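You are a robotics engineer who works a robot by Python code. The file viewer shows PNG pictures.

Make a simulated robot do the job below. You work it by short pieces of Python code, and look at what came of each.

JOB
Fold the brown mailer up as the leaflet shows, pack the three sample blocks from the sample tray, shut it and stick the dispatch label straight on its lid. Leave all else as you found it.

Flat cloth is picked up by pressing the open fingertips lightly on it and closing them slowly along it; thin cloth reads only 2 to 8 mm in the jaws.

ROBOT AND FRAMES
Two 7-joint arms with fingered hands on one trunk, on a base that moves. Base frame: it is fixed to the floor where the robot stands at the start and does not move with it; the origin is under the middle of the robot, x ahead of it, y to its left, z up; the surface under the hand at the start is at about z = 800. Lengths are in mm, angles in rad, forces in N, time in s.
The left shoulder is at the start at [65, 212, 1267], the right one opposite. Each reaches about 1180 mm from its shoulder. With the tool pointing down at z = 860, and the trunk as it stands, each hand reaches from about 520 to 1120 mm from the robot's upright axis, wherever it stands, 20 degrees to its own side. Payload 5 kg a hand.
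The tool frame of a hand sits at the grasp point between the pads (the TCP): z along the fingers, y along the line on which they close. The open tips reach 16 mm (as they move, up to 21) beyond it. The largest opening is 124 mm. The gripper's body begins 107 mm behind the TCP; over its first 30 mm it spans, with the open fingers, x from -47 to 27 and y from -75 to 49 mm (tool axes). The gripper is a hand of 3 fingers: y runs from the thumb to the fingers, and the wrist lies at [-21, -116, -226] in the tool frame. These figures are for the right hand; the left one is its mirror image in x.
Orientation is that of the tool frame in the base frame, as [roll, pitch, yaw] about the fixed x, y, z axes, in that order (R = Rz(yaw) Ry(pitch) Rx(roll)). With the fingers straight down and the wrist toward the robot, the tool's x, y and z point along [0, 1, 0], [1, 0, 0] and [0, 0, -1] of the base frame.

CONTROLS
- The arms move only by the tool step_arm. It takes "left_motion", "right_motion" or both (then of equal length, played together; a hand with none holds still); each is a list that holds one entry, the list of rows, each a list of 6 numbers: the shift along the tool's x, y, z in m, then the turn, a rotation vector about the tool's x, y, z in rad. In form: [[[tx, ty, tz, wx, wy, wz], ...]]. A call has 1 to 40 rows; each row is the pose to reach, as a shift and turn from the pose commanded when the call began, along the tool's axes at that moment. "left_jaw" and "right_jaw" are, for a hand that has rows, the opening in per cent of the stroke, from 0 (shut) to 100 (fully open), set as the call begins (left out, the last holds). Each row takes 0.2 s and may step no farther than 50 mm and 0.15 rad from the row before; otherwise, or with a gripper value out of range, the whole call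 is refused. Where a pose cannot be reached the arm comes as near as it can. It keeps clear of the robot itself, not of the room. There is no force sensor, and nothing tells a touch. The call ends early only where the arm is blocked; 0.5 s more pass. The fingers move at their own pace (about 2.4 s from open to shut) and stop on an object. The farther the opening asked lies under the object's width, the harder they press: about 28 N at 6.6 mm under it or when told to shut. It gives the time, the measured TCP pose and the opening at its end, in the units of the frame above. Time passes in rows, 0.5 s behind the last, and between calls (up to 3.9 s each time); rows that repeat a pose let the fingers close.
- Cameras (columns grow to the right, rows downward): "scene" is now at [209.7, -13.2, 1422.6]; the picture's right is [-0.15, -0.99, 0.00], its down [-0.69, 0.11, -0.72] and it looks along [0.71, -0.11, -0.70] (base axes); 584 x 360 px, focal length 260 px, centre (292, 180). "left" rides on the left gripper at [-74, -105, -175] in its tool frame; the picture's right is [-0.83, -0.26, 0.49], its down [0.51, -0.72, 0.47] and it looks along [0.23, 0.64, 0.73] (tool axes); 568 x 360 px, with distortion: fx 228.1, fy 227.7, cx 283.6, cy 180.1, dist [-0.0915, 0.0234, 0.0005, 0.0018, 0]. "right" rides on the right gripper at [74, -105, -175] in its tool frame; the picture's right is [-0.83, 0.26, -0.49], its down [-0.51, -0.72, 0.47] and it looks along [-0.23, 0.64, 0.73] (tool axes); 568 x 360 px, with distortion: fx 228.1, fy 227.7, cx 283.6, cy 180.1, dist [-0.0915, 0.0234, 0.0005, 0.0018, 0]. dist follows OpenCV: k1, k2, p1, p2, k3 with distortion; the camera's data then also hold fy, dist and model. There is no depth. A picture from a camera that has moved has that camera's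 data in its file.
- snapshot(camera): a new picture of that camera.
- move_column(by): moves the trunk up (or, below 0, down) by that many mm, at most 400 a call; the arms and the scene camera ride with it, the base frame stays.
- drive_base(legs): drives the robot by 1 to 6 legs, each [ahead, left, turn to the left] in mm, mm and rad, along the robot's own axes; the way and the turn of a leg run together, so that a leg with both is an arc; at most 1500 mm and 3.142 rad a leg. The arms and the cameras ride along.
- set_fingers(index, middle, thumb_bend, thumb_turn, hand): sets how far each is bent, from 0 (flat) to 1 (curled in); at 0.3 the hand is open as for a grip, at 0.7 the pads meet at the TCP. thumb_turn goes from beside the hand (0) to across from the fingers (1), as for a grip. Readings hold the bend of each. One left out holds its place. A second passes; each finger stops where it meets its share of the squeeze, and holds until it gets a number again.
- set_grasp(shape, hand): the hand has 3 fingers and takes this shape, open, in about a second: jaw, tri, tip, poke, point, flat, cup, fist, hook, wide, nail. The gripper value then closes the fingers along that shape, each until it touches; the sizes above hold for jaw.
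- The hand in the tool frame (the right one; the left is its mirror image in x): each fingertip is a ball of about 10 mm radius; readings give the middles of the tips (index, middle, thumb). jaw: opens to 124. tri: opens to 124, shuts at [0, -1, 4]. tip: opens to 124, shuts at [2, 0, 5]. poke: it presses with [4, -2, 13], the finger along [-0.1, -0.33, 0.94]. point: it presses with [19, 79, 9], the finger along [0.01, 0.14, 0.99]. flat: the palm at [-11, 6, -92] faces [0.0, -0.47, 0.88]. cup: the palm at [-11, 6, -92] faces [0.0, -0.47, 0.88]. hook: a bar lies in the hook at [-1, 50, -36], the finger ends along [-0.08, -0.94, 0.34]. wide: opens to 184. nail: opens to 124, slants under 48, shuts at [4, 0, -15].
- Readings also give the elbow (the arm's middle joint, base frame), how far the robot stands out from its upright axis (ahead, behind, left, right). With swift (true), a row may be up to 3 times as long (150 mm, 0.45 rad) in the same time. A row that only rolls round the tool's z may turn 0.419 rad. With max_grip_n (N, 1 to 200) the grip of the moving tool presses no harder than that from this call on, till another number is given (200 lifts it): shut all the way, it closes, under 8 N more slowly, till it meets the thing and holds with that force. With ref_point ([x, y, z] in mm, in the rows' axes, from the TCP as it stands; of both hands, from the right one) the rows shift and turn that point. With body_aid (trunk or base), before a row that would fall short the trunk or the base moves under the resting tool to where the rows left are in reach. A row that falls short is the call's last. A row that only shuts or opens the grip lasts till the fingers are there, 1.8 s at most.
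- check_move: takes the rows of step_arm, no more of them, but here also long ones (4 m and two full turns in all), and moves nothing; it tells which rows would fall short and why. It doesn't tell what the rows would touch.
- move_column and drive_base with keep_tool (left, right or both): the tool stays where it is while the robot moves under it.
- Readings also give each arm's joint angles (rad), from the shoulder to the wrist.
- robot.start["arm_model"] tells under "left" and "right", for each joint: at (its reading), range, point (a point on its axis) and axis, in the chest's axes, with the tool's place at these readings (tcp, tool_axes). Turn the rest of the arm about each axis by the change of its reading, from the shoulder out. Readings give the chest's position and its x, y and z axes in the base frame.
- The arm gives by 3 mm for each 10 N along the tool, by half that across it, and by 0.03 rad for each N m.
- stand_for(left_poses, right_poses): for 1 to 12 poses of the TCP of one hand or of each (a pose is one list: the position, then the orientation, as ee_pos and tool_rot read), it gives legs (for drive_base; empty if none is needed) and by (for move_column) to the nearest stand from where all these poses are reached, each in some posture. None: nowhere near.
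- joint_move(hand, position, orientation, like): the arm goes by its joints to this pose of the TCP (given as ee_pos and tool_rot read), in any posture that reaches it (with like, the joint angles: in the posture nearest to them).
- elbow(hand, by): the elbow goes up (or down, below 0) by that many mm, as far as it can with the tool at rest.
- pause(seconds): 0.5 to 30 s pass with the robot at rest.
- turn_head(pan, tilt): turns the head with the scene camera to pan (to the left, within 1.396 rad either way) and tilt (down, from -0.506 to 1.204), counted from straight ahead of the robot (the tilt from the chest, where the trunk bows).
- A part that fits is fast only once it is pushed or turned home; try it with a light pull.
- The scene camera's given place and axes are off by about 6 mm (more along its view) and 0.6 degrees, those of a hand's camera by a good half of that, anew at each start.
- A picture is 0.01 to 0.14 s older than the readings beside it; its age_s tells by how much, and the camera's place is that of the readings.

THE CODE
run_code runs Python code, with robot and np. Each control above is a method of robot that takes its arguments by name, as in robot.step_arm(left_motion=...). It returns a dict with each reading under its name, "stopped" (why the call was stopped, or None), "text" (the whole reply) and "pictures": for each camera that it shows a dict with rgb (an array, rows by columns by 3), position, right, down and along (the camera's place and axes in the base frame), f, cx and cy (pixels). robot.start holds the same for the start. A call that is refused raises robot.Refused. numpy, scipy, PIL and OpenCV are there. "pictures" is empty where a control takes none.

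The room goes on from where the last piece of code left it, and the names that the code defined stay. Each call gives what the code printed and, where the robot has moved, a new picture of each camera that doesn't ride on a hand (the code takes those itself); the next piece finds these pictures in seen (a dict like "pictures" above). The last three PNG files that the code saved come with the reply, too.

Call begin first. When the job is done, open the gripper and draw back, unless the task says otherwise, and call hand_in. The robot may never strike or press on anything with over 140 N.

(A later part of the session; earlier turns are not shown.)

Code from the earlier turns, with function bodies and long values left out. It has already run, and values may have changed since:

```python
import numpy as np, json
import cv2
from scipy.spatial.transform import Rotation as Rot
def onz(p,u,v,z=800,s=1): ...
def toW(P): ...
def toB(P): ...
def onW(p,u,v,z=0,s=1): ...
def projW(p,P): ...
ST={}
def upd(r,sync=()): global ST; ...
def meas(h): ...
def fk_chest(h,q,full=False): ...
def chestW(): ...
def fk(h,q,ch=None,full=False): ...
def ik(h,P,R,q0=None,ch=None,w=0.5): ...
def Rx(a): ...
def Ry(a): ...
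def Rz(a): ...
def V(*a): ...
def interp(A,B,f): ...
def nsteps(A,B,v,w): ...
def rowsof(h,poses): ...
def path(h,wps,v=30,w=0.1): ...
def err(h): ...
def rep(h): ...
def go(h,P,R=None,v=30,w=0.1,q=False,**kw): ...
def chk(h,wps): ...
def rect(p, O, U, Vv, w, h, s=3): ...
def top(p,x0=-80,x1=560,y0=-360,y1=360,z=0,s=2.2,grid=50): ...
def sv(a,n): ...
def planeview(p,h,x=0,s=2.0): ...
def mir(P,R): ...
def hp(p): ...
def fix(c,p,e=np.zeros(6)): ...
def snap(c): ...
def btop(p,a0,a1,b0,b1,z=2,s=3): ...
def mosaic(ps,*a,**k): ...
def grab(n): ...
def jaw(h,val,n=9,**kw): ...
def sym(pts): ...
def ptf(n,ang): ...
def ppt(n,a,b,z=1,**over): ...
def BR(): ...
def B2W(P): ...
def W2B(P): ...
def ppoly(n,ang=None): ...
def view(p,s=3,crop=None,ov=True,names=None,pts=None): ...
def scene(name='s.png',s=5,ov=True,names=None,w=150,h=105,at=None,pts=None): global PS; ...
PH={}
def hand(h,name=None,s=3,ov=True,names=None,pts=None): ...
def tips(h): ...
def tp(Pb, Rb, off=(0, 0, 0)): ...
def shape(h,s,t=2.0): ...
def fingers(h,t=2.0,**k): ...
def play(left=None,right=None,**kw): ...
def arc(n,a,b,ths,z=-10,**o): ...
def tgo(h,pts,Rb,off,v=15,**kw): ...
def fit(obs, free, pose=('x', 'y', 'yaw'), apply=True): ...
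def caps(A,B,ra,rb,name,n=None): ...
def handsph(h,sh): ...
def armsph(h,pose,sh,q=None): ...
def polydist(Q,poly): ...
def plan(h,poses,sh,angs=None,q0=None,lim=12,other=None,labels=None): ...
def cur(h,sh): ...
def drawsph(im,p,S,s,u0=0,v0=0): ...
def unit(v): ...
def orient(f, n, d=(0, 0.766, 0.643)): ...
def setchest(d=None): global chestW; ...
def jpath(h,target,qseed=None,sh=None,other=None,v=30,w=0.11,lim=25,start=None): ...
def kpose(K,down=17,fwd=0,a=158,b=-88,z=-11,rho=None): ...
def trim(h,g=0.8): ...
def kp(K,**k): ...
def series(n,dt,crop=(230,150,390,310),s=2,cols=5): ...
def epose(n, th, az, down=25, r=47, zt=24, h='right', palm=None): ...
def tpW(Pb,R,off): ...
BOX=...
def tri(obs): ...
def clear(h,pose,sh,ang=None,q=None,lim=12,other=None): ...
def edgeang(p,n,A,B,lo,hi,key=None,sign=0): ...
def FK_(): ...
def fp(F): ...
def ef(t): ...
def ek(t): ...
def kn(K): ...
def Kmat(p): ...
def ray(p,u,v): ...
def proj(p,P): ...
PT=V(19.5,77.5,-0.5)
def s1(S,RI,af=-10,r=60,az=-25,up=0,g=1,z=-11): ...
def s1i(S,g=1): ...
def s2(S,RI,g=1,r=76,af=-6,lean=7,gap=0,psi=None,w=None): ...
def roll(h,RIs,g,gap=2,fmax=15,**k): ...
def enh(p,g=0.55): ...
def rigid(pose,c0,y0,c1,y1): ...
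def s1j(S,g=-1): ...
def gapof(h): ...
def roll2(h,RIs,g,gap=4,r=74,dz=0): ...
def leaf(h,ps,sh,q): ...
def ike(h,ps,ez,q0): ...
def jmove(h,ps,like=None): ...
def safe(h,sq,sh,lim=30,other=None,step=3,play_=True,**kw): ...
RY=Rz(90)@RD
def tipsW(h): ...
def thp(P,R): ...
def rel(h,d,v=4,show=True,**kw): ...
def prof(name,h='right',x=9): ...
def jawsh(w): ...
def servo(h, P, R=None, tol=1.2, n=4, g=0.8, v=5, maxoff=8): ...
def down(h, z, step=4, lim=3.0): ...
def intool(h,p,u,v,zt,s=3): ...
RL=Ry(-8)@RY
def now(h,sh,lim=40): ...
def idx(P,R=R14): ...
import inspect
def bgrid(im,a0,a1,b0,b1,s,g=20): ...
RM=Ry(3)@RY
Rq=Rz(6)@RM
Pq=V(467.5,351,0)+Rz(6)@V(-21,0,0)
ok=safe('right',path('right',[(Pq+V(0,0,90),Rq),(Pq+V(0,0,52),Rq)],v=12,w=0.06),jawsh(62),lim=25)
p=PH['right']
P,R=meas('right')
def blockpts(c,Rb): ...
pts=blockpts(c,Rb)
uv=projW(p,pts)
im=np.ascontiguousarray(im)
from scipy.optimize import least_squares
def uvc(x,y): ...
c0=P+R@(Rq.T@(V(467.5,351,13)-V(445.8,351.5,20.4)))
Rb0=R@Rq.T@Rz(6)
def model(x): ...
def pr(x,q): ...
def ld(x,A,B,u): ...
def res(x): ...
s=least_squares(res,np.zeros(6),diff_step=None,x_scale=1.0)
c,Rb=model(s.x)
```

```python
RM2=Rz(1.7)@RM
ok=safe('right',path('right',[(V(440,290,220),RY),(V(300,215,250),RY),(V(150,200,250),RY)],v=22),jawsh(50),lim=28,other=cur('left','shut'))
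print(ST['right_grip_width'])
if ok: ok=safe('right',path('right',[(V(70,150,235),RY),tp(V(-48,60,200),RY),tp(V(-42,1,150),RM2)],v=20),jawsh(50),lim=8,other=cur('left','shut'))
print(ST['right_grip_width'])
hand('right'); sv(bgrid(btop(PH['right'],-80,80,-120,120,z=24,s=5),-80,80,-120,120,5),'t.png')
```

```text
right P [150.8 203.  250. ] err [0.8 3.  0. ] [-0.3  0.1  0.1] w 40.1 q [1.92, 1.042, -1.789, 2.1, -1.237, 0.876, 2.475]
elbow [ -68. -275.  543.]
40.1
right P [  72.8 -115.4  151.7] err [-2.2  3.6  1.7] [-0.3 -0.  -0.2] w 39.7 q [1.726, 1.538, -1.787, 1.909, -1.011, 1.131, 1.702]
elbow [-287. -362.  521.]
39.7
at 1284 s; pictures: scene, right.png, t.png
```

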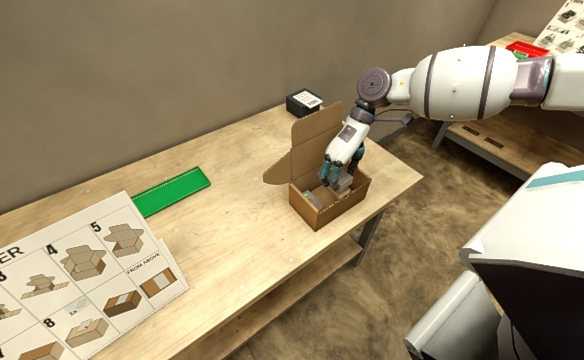

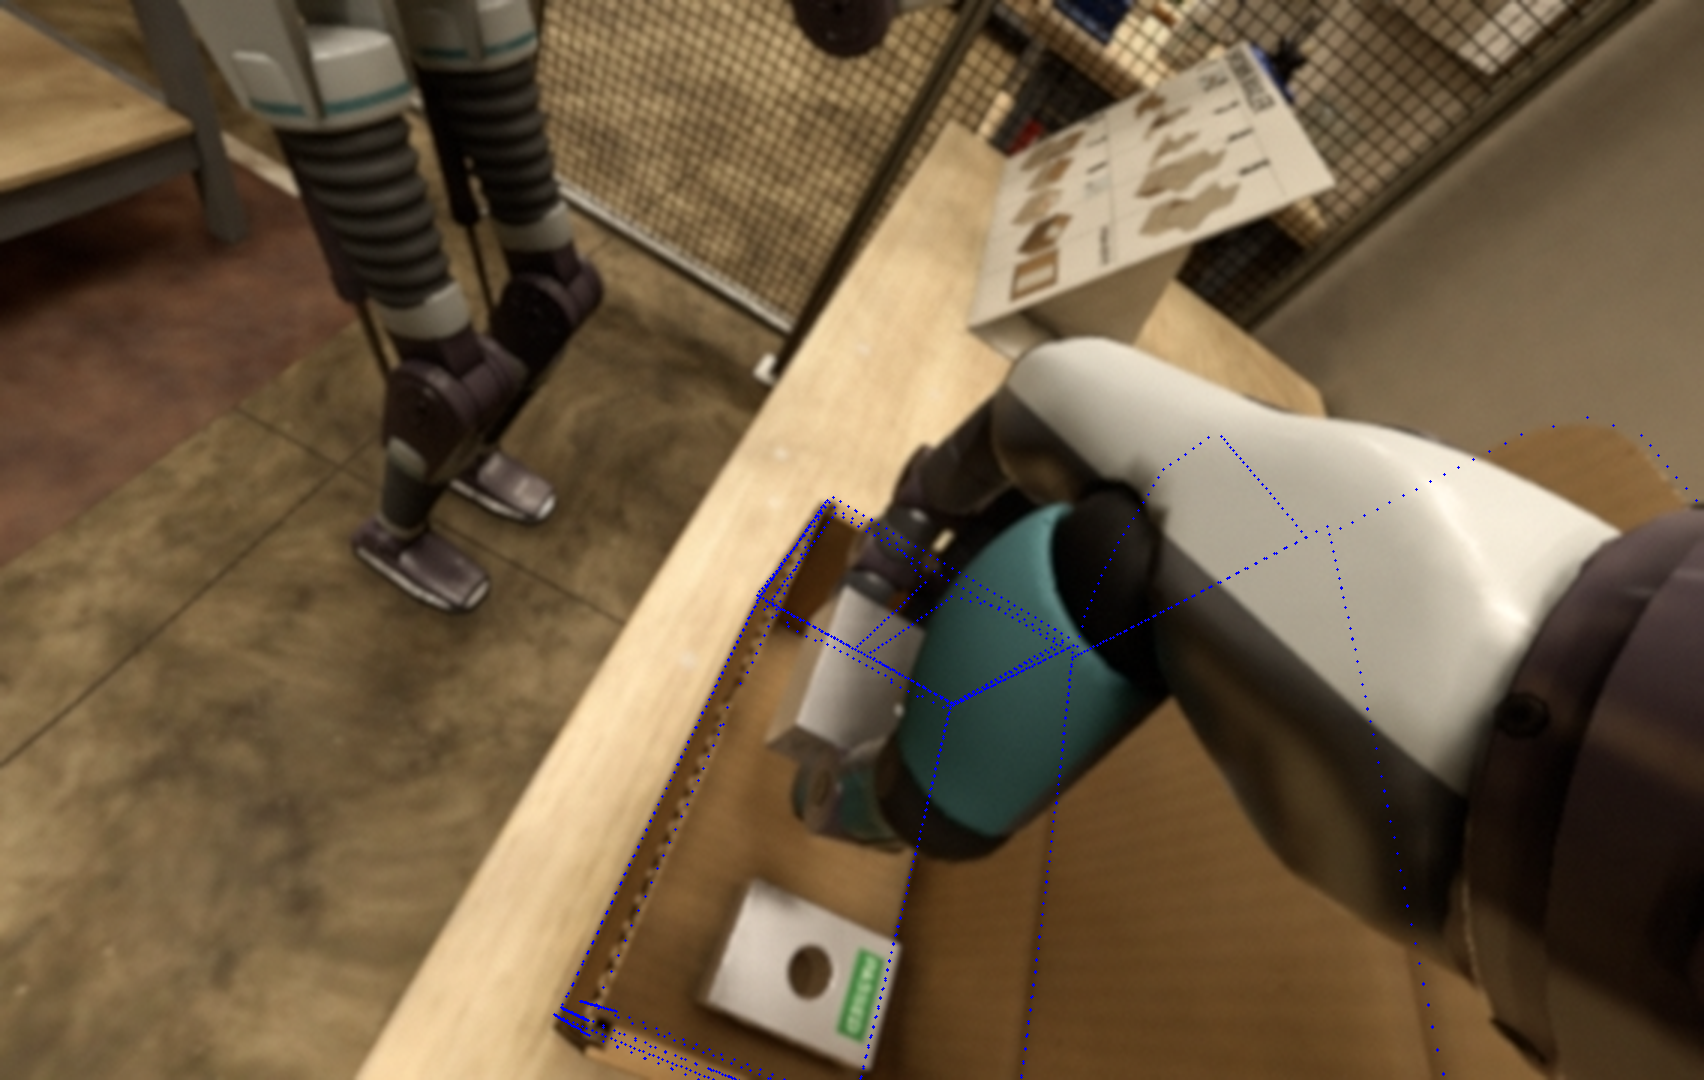

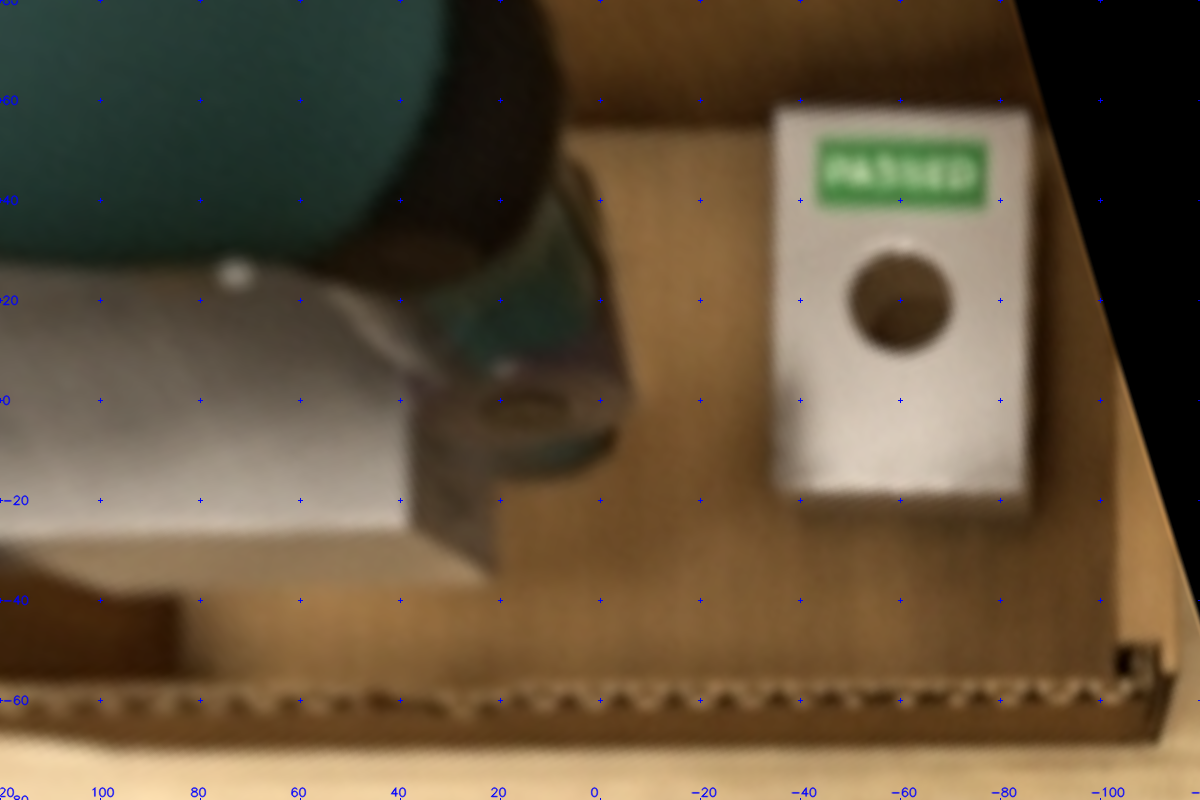

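```python
servo('right',B2W([-36,1.5,130]),RM)
rel('right',(0,0,-70),10); servo('right',B2W([-40,1.5,48]),RM); print(tips('right').round(1)); hand('right','r1.png')
print(down('right',19,step=3,lim=2.5)); print(tips('right').round(1),err('right'),W2B(meas('right')[0]))
hand('right'); scene('s.png',6,w=90,h=70)
```

```text
right servo e [-0.2  0.2 -0.9] off [ 2.2 -3.6 -1.7]
right [[70.8, -92.3, 54.7], [95.6, -92.1, 54.4], [80.4, -155.7, 56.9]] err [-2.9  3.2  1.8]
right servo e [0.8 0.4 1.1] off [ 3.5 -1.7 -1.7]
[[-47.1  29.1  44.7]
 [-23.8  28.7  43.4]
 [-39.7 -35.6  45.2]]
True
[[-46.4  28.7  14.4]
 [-23.   28.3  13.2]
 [-37.6 -35.4  14.7]] (array([-1.9,  1.7,  2.5]), array([-0.5, -0.1,  0.1])) [-38.4   1.6  18.8]
at 1295 s; pictures: scene, r1.png, right.png, s.png
```

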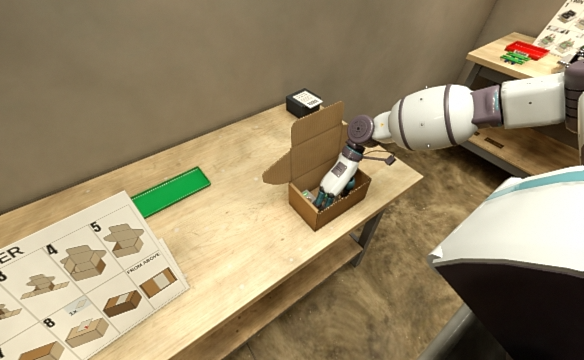

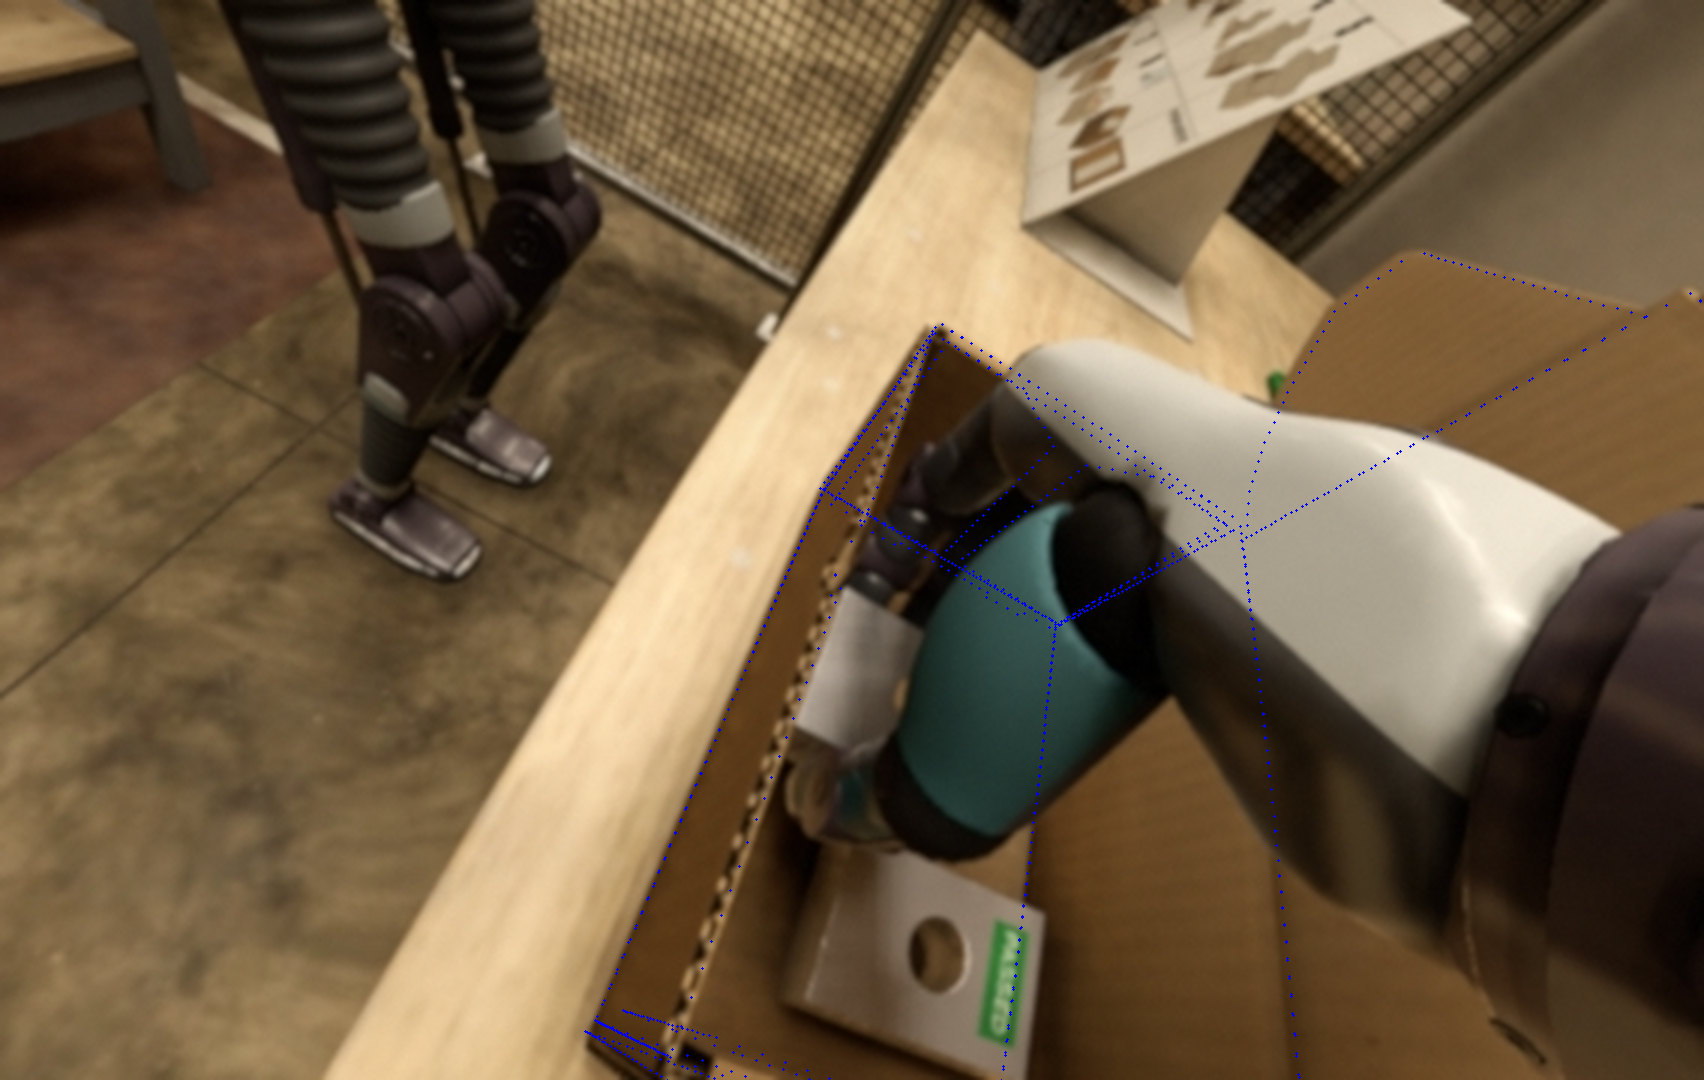

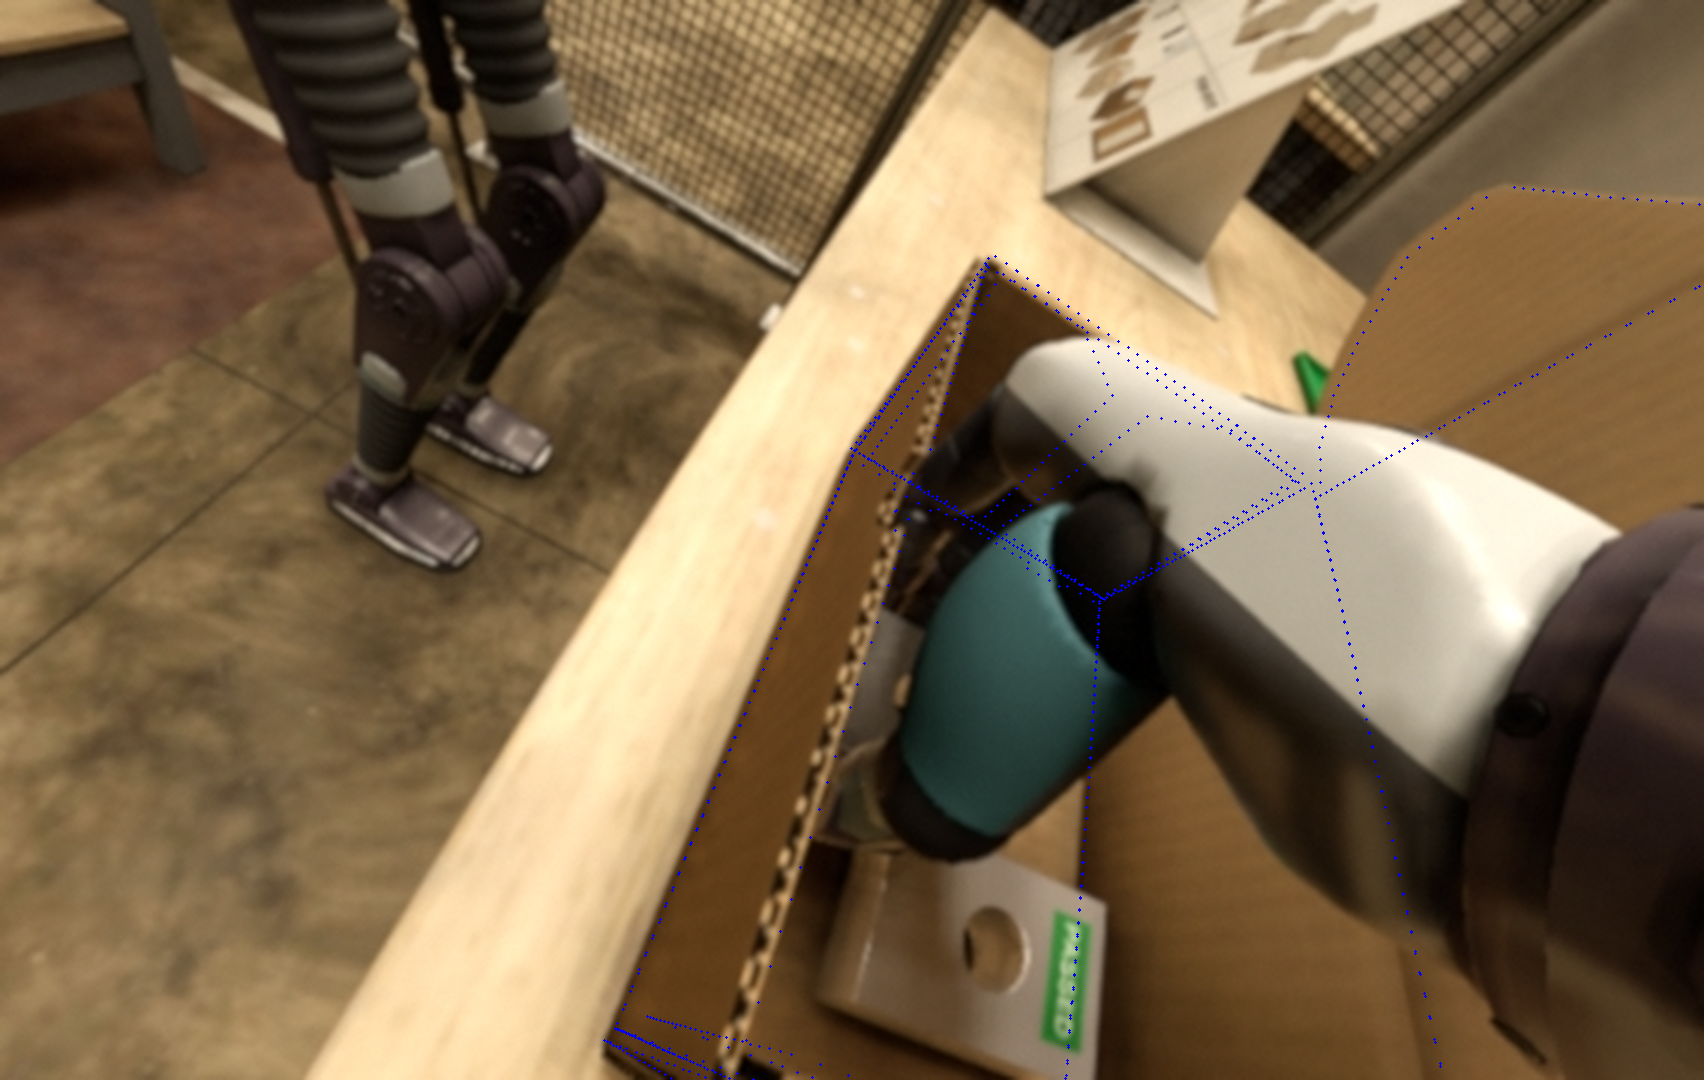

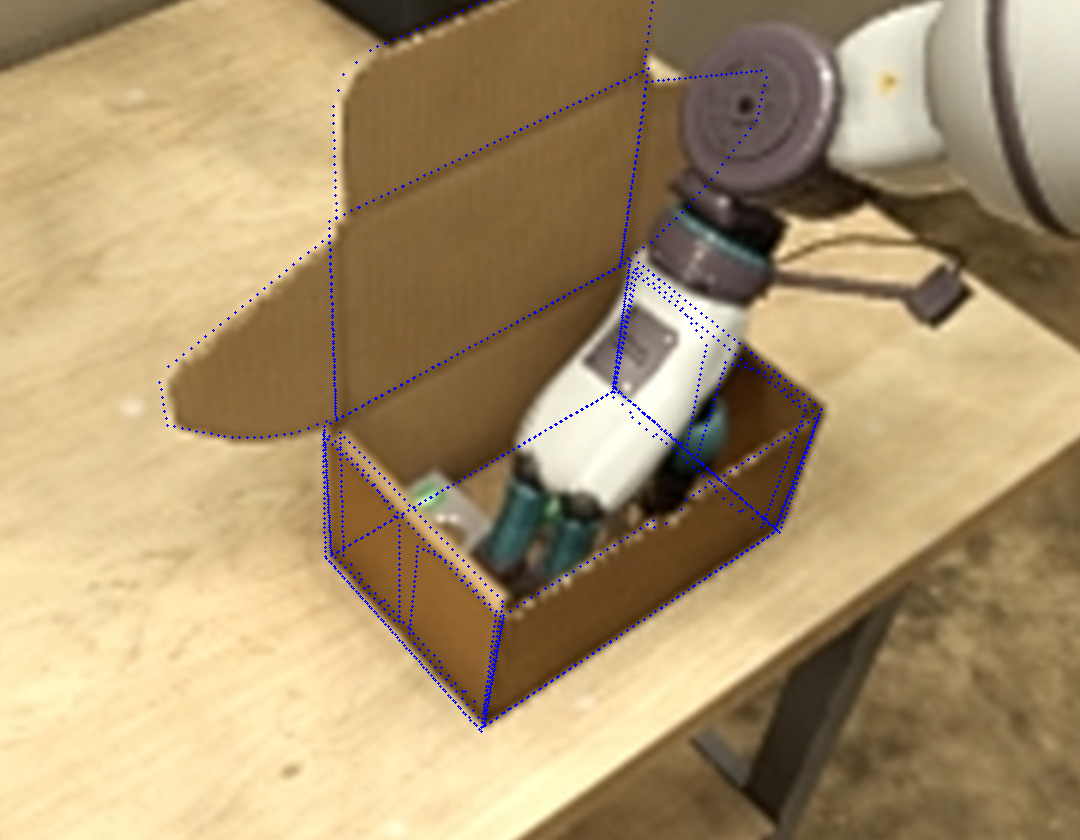

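```python
rel('right',(-1.5,0,1),2,show=False)
jaw('right',43,n=4,max_grip_n=200); print(tips('right').round(1))
rel('right',(0,0,30),6); rel('right',(5,0,85),15)
hand('right'); sv(bgrid(btop(PH['right'],-80,80,-120,120,z=24,s=5),-80,80,-120,120,5),'t.png')
```

```text
[[-48.4  39.5  15.7]
 [-25.   40.5  14.7]
 [-40.1 -35.5  17.3]]
right [[69.2, -80.6, 44.5], [93.0, -80.5, 44.8], [77.3, -154.5, 46.5]] err [-1.1  2.5  2.3]
right [[74.0, -79.7, 127.7], [97.8, -79.6, 128.0], [82.1, -153.5, 129.8]] err [-1.3  3.5  0.6]
at 1301 s; pictures: scene, right.png, t.png
```

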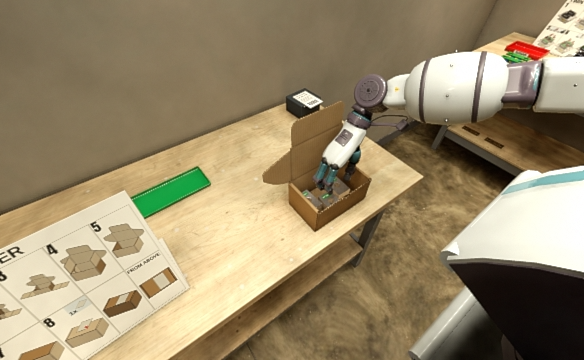

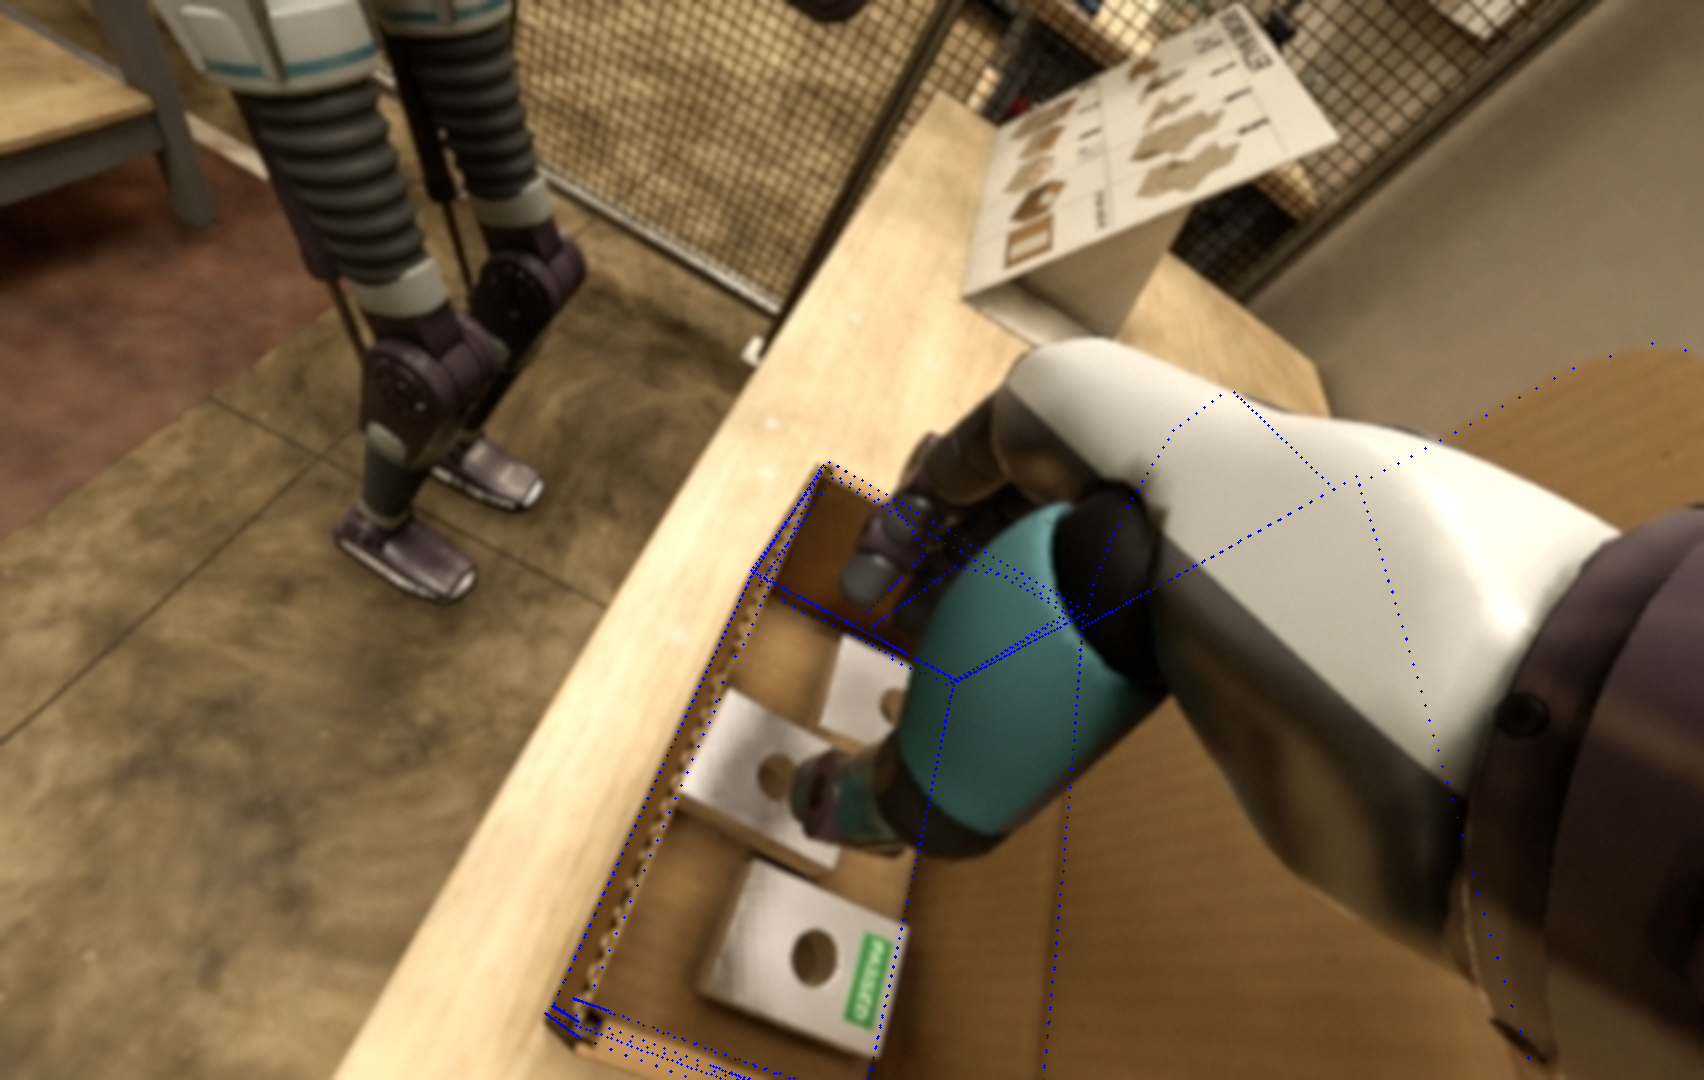

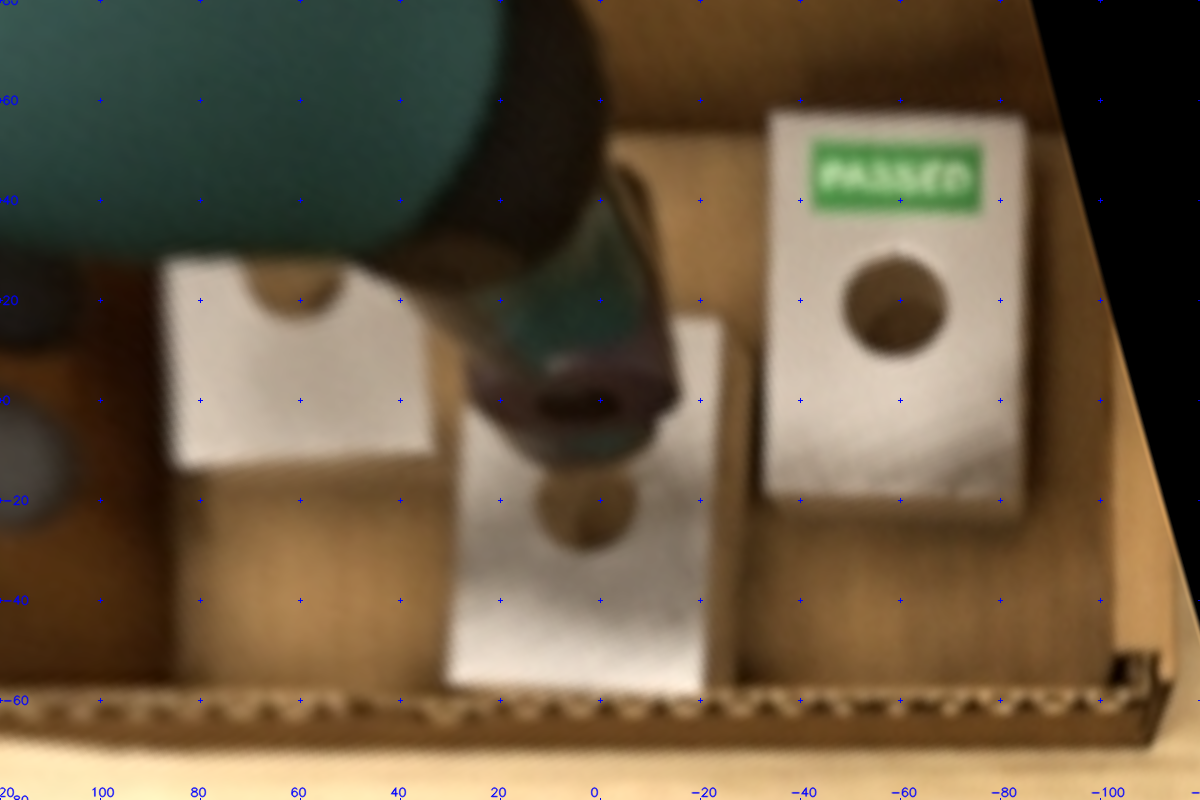

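```python
RP2=Ry(-4)@Rx(-25)@RY
plan('right',[tp((-20,3,120),RP2,PT),tp((-20,3,33),RP2,PT),tp((12,0,33),RP2,PT)],'point',lim=18)
rel('right',(0,0,45),15,show=False); shape('right','point')
ok=safe('right',path('right',[tp((-20,3,125),RP2,PT),tp((-20,3,60),RP2,PT)],v=18),'point',lim=10)
if ok:
    servo('right',*tp((-20,3,46),RP2,PT)); print(tips('right').round(1))
    down('right',tp((-20,3,26),RP2,PT)[0][2],step=3,lim=3); print(tips('right').round(1),err('right'))
    rel('right',(17,-1.5,0),3,show=False); rel('right',(17,-1.5,0),3); print(tips('right').round(1))
    rel('right',(-3,0,20),6,show=False); rel('right',(-30,0,90),15,show=False)
hand('right'); sv(bgrid(btop(PH['right'],-80,80,-120,120,z=24,s=5),-80,80,-120,120,5),'t.png')
```

```text
0 e0 [ 1.7  1.5 -1.7  2.  -1.5  1.2  2. ] el [-279. -359.  520.] 
1 e0 [ 1.6  1.5 -1.7  1.9 -1.6  1.   2. ] el [-254. -354.  504.] 
2 e0 [ 1.6  1.4 -1.7  1.8 -1.5  1.   1.9] el [-228. -348.  498.] T/wrist:-12 T/flange:6 L/flange:8 L/palm:11 T/palm:11 K/mid1:15 L/mid1:17
right point [0.28, 1.0, 0.99, 0.87] [[18.8, 78.5, 0.1], [-13.9, -9.1, -69.1], [23.3, 36.7, -34.1]]
right P [ 112.  -186.8   93.5] err [-2.2  0.7 -0.1] [-0.4  0.3 -0.2] w 0.0 q [1.59, 1.473, -1.716, 1.92, -1.571, 1.056, 1.983]
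elbow [-261. -356.  511.]
right servo e [-1.1  1.1 -1.1] off [ 1.3 -3.2 -2.3]
[[-20.3   4.6  43.8]
 [  5.6 -45.1 145.7]
 [-28.1 -18.6  92.1]]
[[-19.4   3.3  24.2]
 [  6.5 -45.9 126.3]
 [-27.2 -19.6  72.7]] (array([-1.4,  3.4,  3.3]), array([-0.4,  0.2,  0.1]))
right [[131.3, -120.4, 22.9], [157.4, -168.6, 124.2], [123.6, -142.3, 70.6]] err [-1.6  3.7  1.2]
[[ 14.3  -0.4  22.9]
 [ 40.4 -48.6 124.2]
 [  6.6 -22.3  70.6]]
at 1321 s; pictures: scene, right.png, t.png
```

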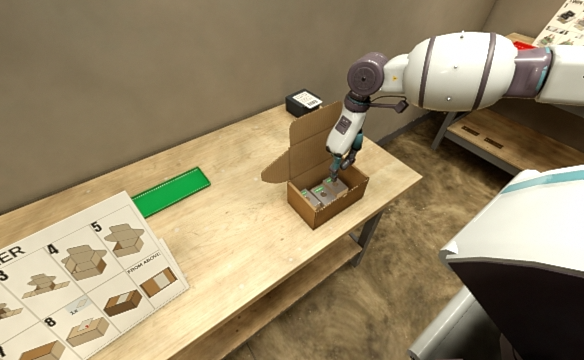

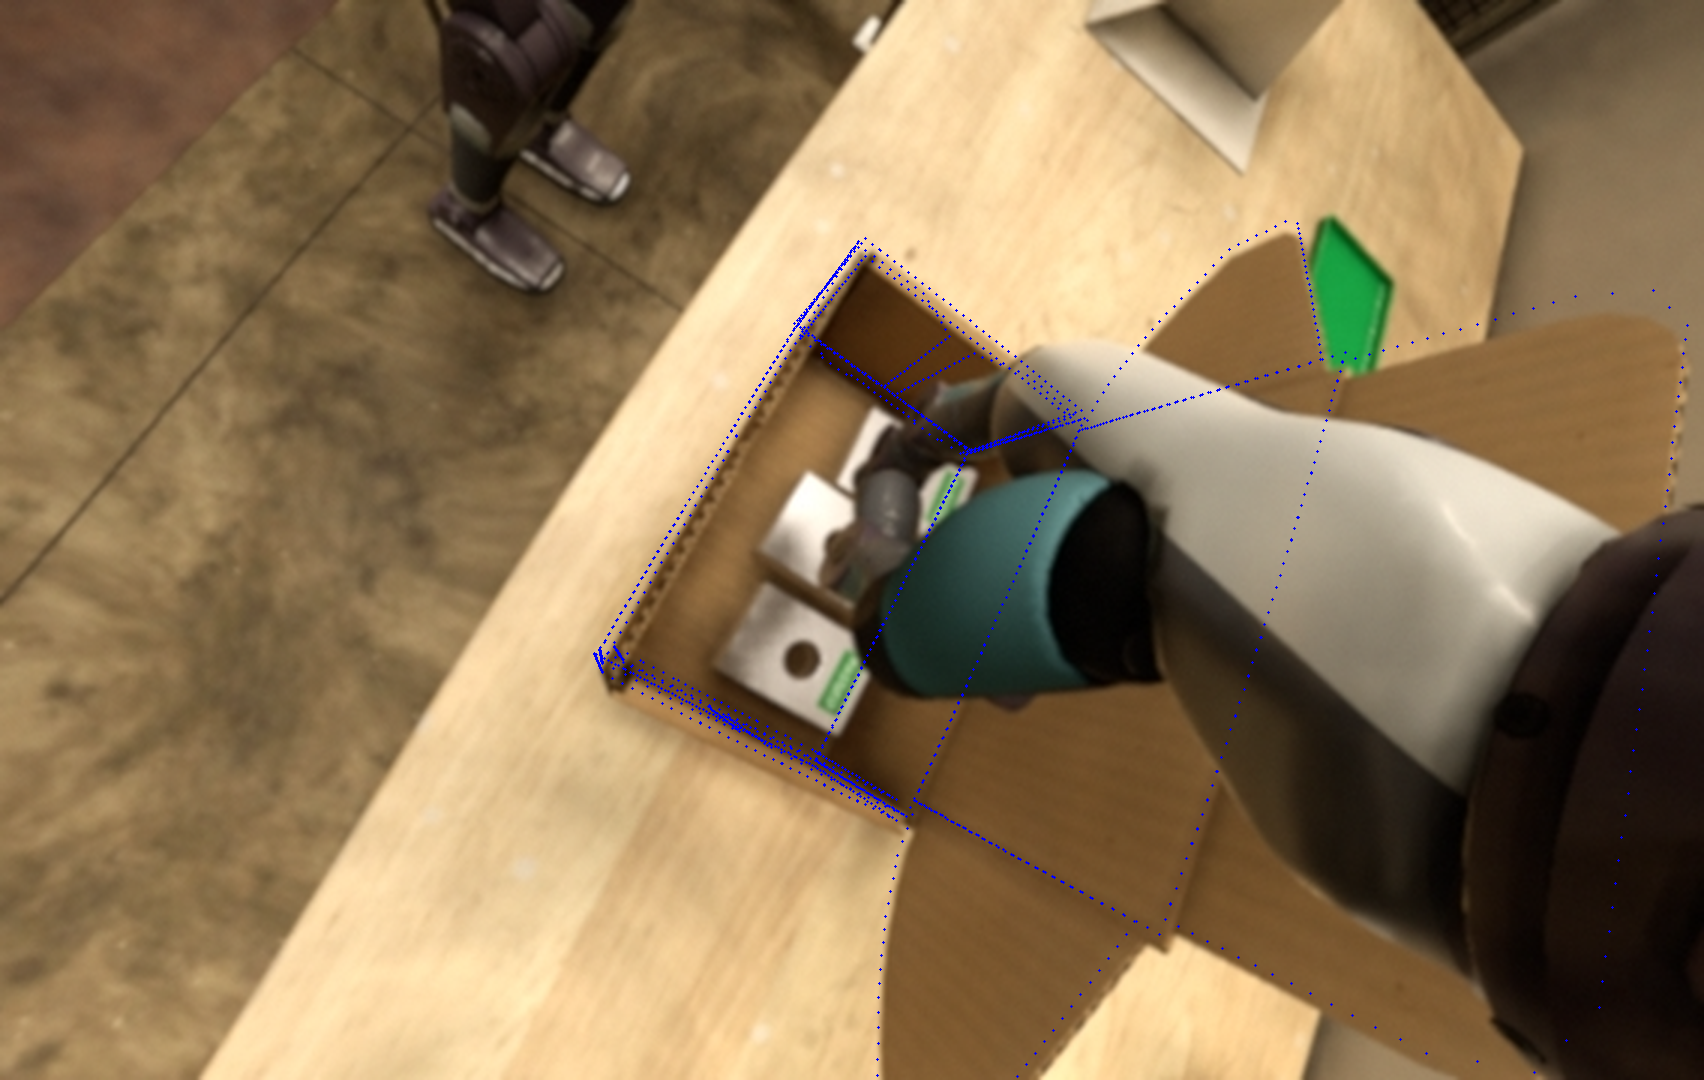

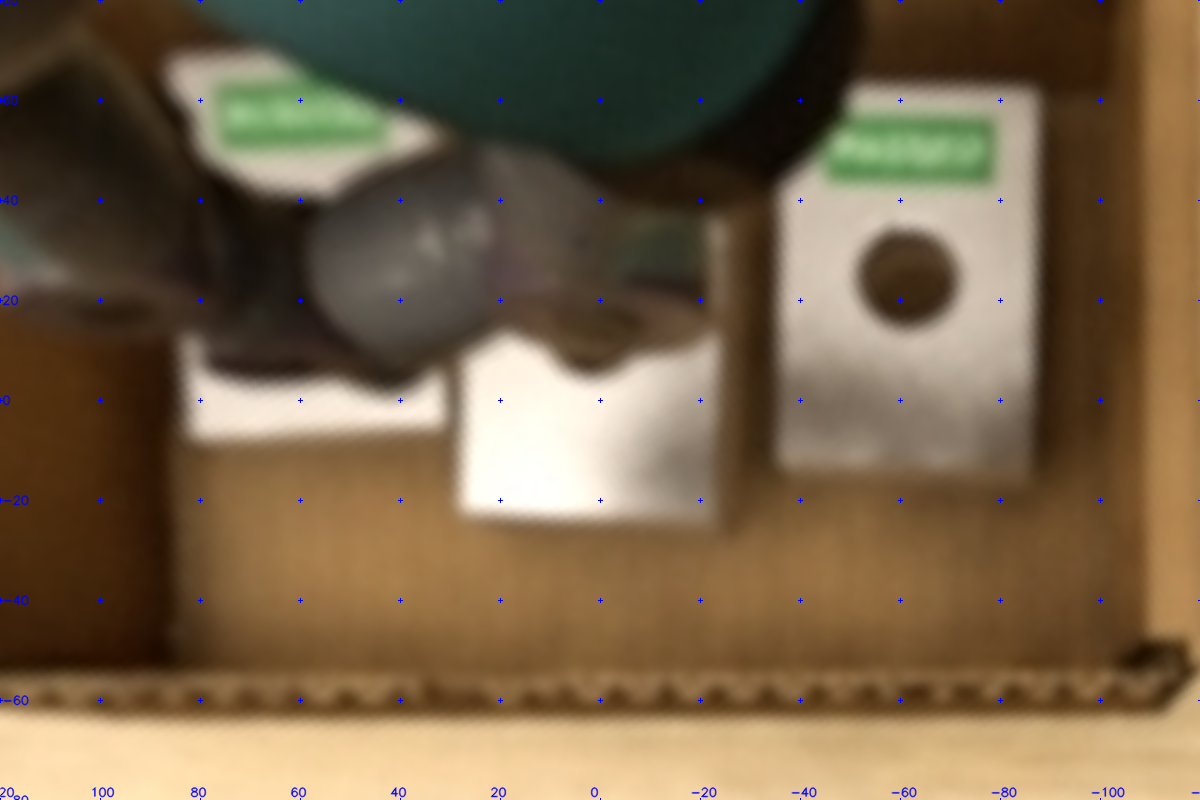

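```python
BOX['c']=V(122,-124,0)
ok=safe('right',path('right',[(V(85,-110,225),RL)],v=20),'point',lim=15)
shape('right','jaw'); jaw('right',16,n=8)
if ok: ok=safe('right',path('right',[(V(75,150,235),RL),(V(150,200,255),RY)],v=25),jawsh(20),lim=25,other=cur('left','shut'))
if ok: ok=safe('right',path('right',[(V(300,220,265),RY),(V(440,220,240),RY)],v=25),jawsh(20),lim=30,other=cur('left','shut'))
now('right',jawsh(20),80)
plan('right',[(V(450,170,130),RY),(V(462,163,20),RY),(V(462,280,20),RY),(V(462,396,20),RY)],jawsh(20),lim=60)
```

```text
right P [  85.  -105.7  226. ] err [-0.   4.3  1. ] [-0.7  0.  -0.2] w 118.7 q [1.611, 1.641, -1.536, 2.044, -1.051, 1.059, 1.738]
elbow [-336. -364.  541.]
right jaw [0.3, 0.3, 0.34, 0.97] [[9.0, 72.0, 4.2], [-14.8, 71.0, 4.6], [0.4, -72.5, 1.9]]
right P [150.3 206.3 255.5] err [0.3 6.3 0.5] [-0.3  0.2 -0. ] w 19.9 q [1.749, 1.049, -1.58, 2.101, -1.302, 0.969, 2.519]
elbow [ -71. -277.  508.]
right P [439.9 226.3 237.7] err [-0.1  6.3 -2.3] [-0.3  0.3 -0. ] w 19.9 q [1.724, 0.571, -1.508, 1.155, -1.1, 1.192, 2.044]
elbow [  77. -107.  490.]
right [440. 226. 238.] el [  77. -107.  490.] 
0 e0 [ 1.6  0.6 -1.5  1.  -1.1  1.2  1.8] el [  67. -108.  435.] T/fore:44
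1 e0 [ 1.5  0.5 -1.5  0.8 -1.1  1.1  1.7] el [ 74. -57. 379.] T/fore:-14 table/idx3:5 table/mid3:5 table/th3:5 L/fore:49 Wl/fore:54
2 e0 [ 1.5  0.3 -1.5  0.8 -1.1  1.1  1.8] el [ 92.   2. 377.] table/idx3:5 table/mid3:5 table/th3:5 T/fore:40
3 e0 [ 1.5  0.1 -1.5  0.7 -1.1  1.   1.9] el [106.  88. 375.] table/idx3:5 table/mid3:5 table/th3:5
at 1336 s; pictures: scene
```

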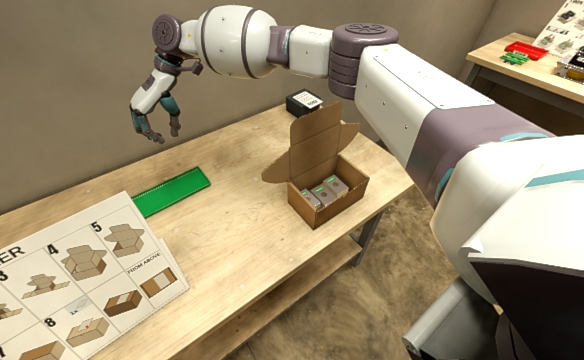

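```python
upd(robot.elbow(hand='right',by=80)); rep('right'); print(toW(ST['right_elbow']).round())
ok=safe('right',path('right',[(V(445,190,140),RY)],v=15),jawsh(20),lim=35)
now('right',jawsh(20),80)
plan('right',[(V(462,163,60),RY),(V(462,163,20),RY),(V(462,280,20),RY),(V(462,396,20),RY)],jawsh(20),lim=60)
hand('right',ov=False); sv(top(PH['right'],380,550,110,430,z=13,s=4.5,grid=20),'t.png'); scene('s.png',5)
```

```text
right P [438.9 224.7 238.1] err [-1.1  4.7 -1.9] [-0.3  0.1 -0. ] w 19.9 q [1.943, 0.545, -1.927, 1.157, -0.749, 1.03, 1.909]
[  83. -100.  564.]
right P [445.  192.7 139.1] err [-0.   2.7 -0.9] [-0.3  0.1 -0. ] w 19.9 q [1.801, 0.541, -1.911, 1.059, -0.754, 1.0, 1.78]
elbow [ 84. -94. 506.]
right [445. 193. 139.] el [ 84. -94. 506.] T/fore:78
0 e0 [ 1.7  0.5 -1.9  0.8 -0.7  1.   1.6] el [ 89. -69. 450.] T/fore:41 table/idx3:45 table/mid3:45 table/th3:45
1 e0 [ 1.6  0.4 -1.9  0.8 -0.7  1.   1.6] el [ 90. -51. 423.] table/idx3:5 table/mid3:5 table/th3:5 T/fore:16
2 e0 [ 1.6  0.3 -1.9  0.8 -0.7  1.   1.7] el [108.   9. 422.] table/idx3:5 table/mid3:5 table/th3:5
3 e0 [ 1.6  0.1 -1.9  0.7 -0.7  0.9  1.8] el [118.  95. 414.] table/idx3:5 table/mid3:5 table/th3:5
at 1339 s; pictures: scene, right.png, t.png, s.png
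```

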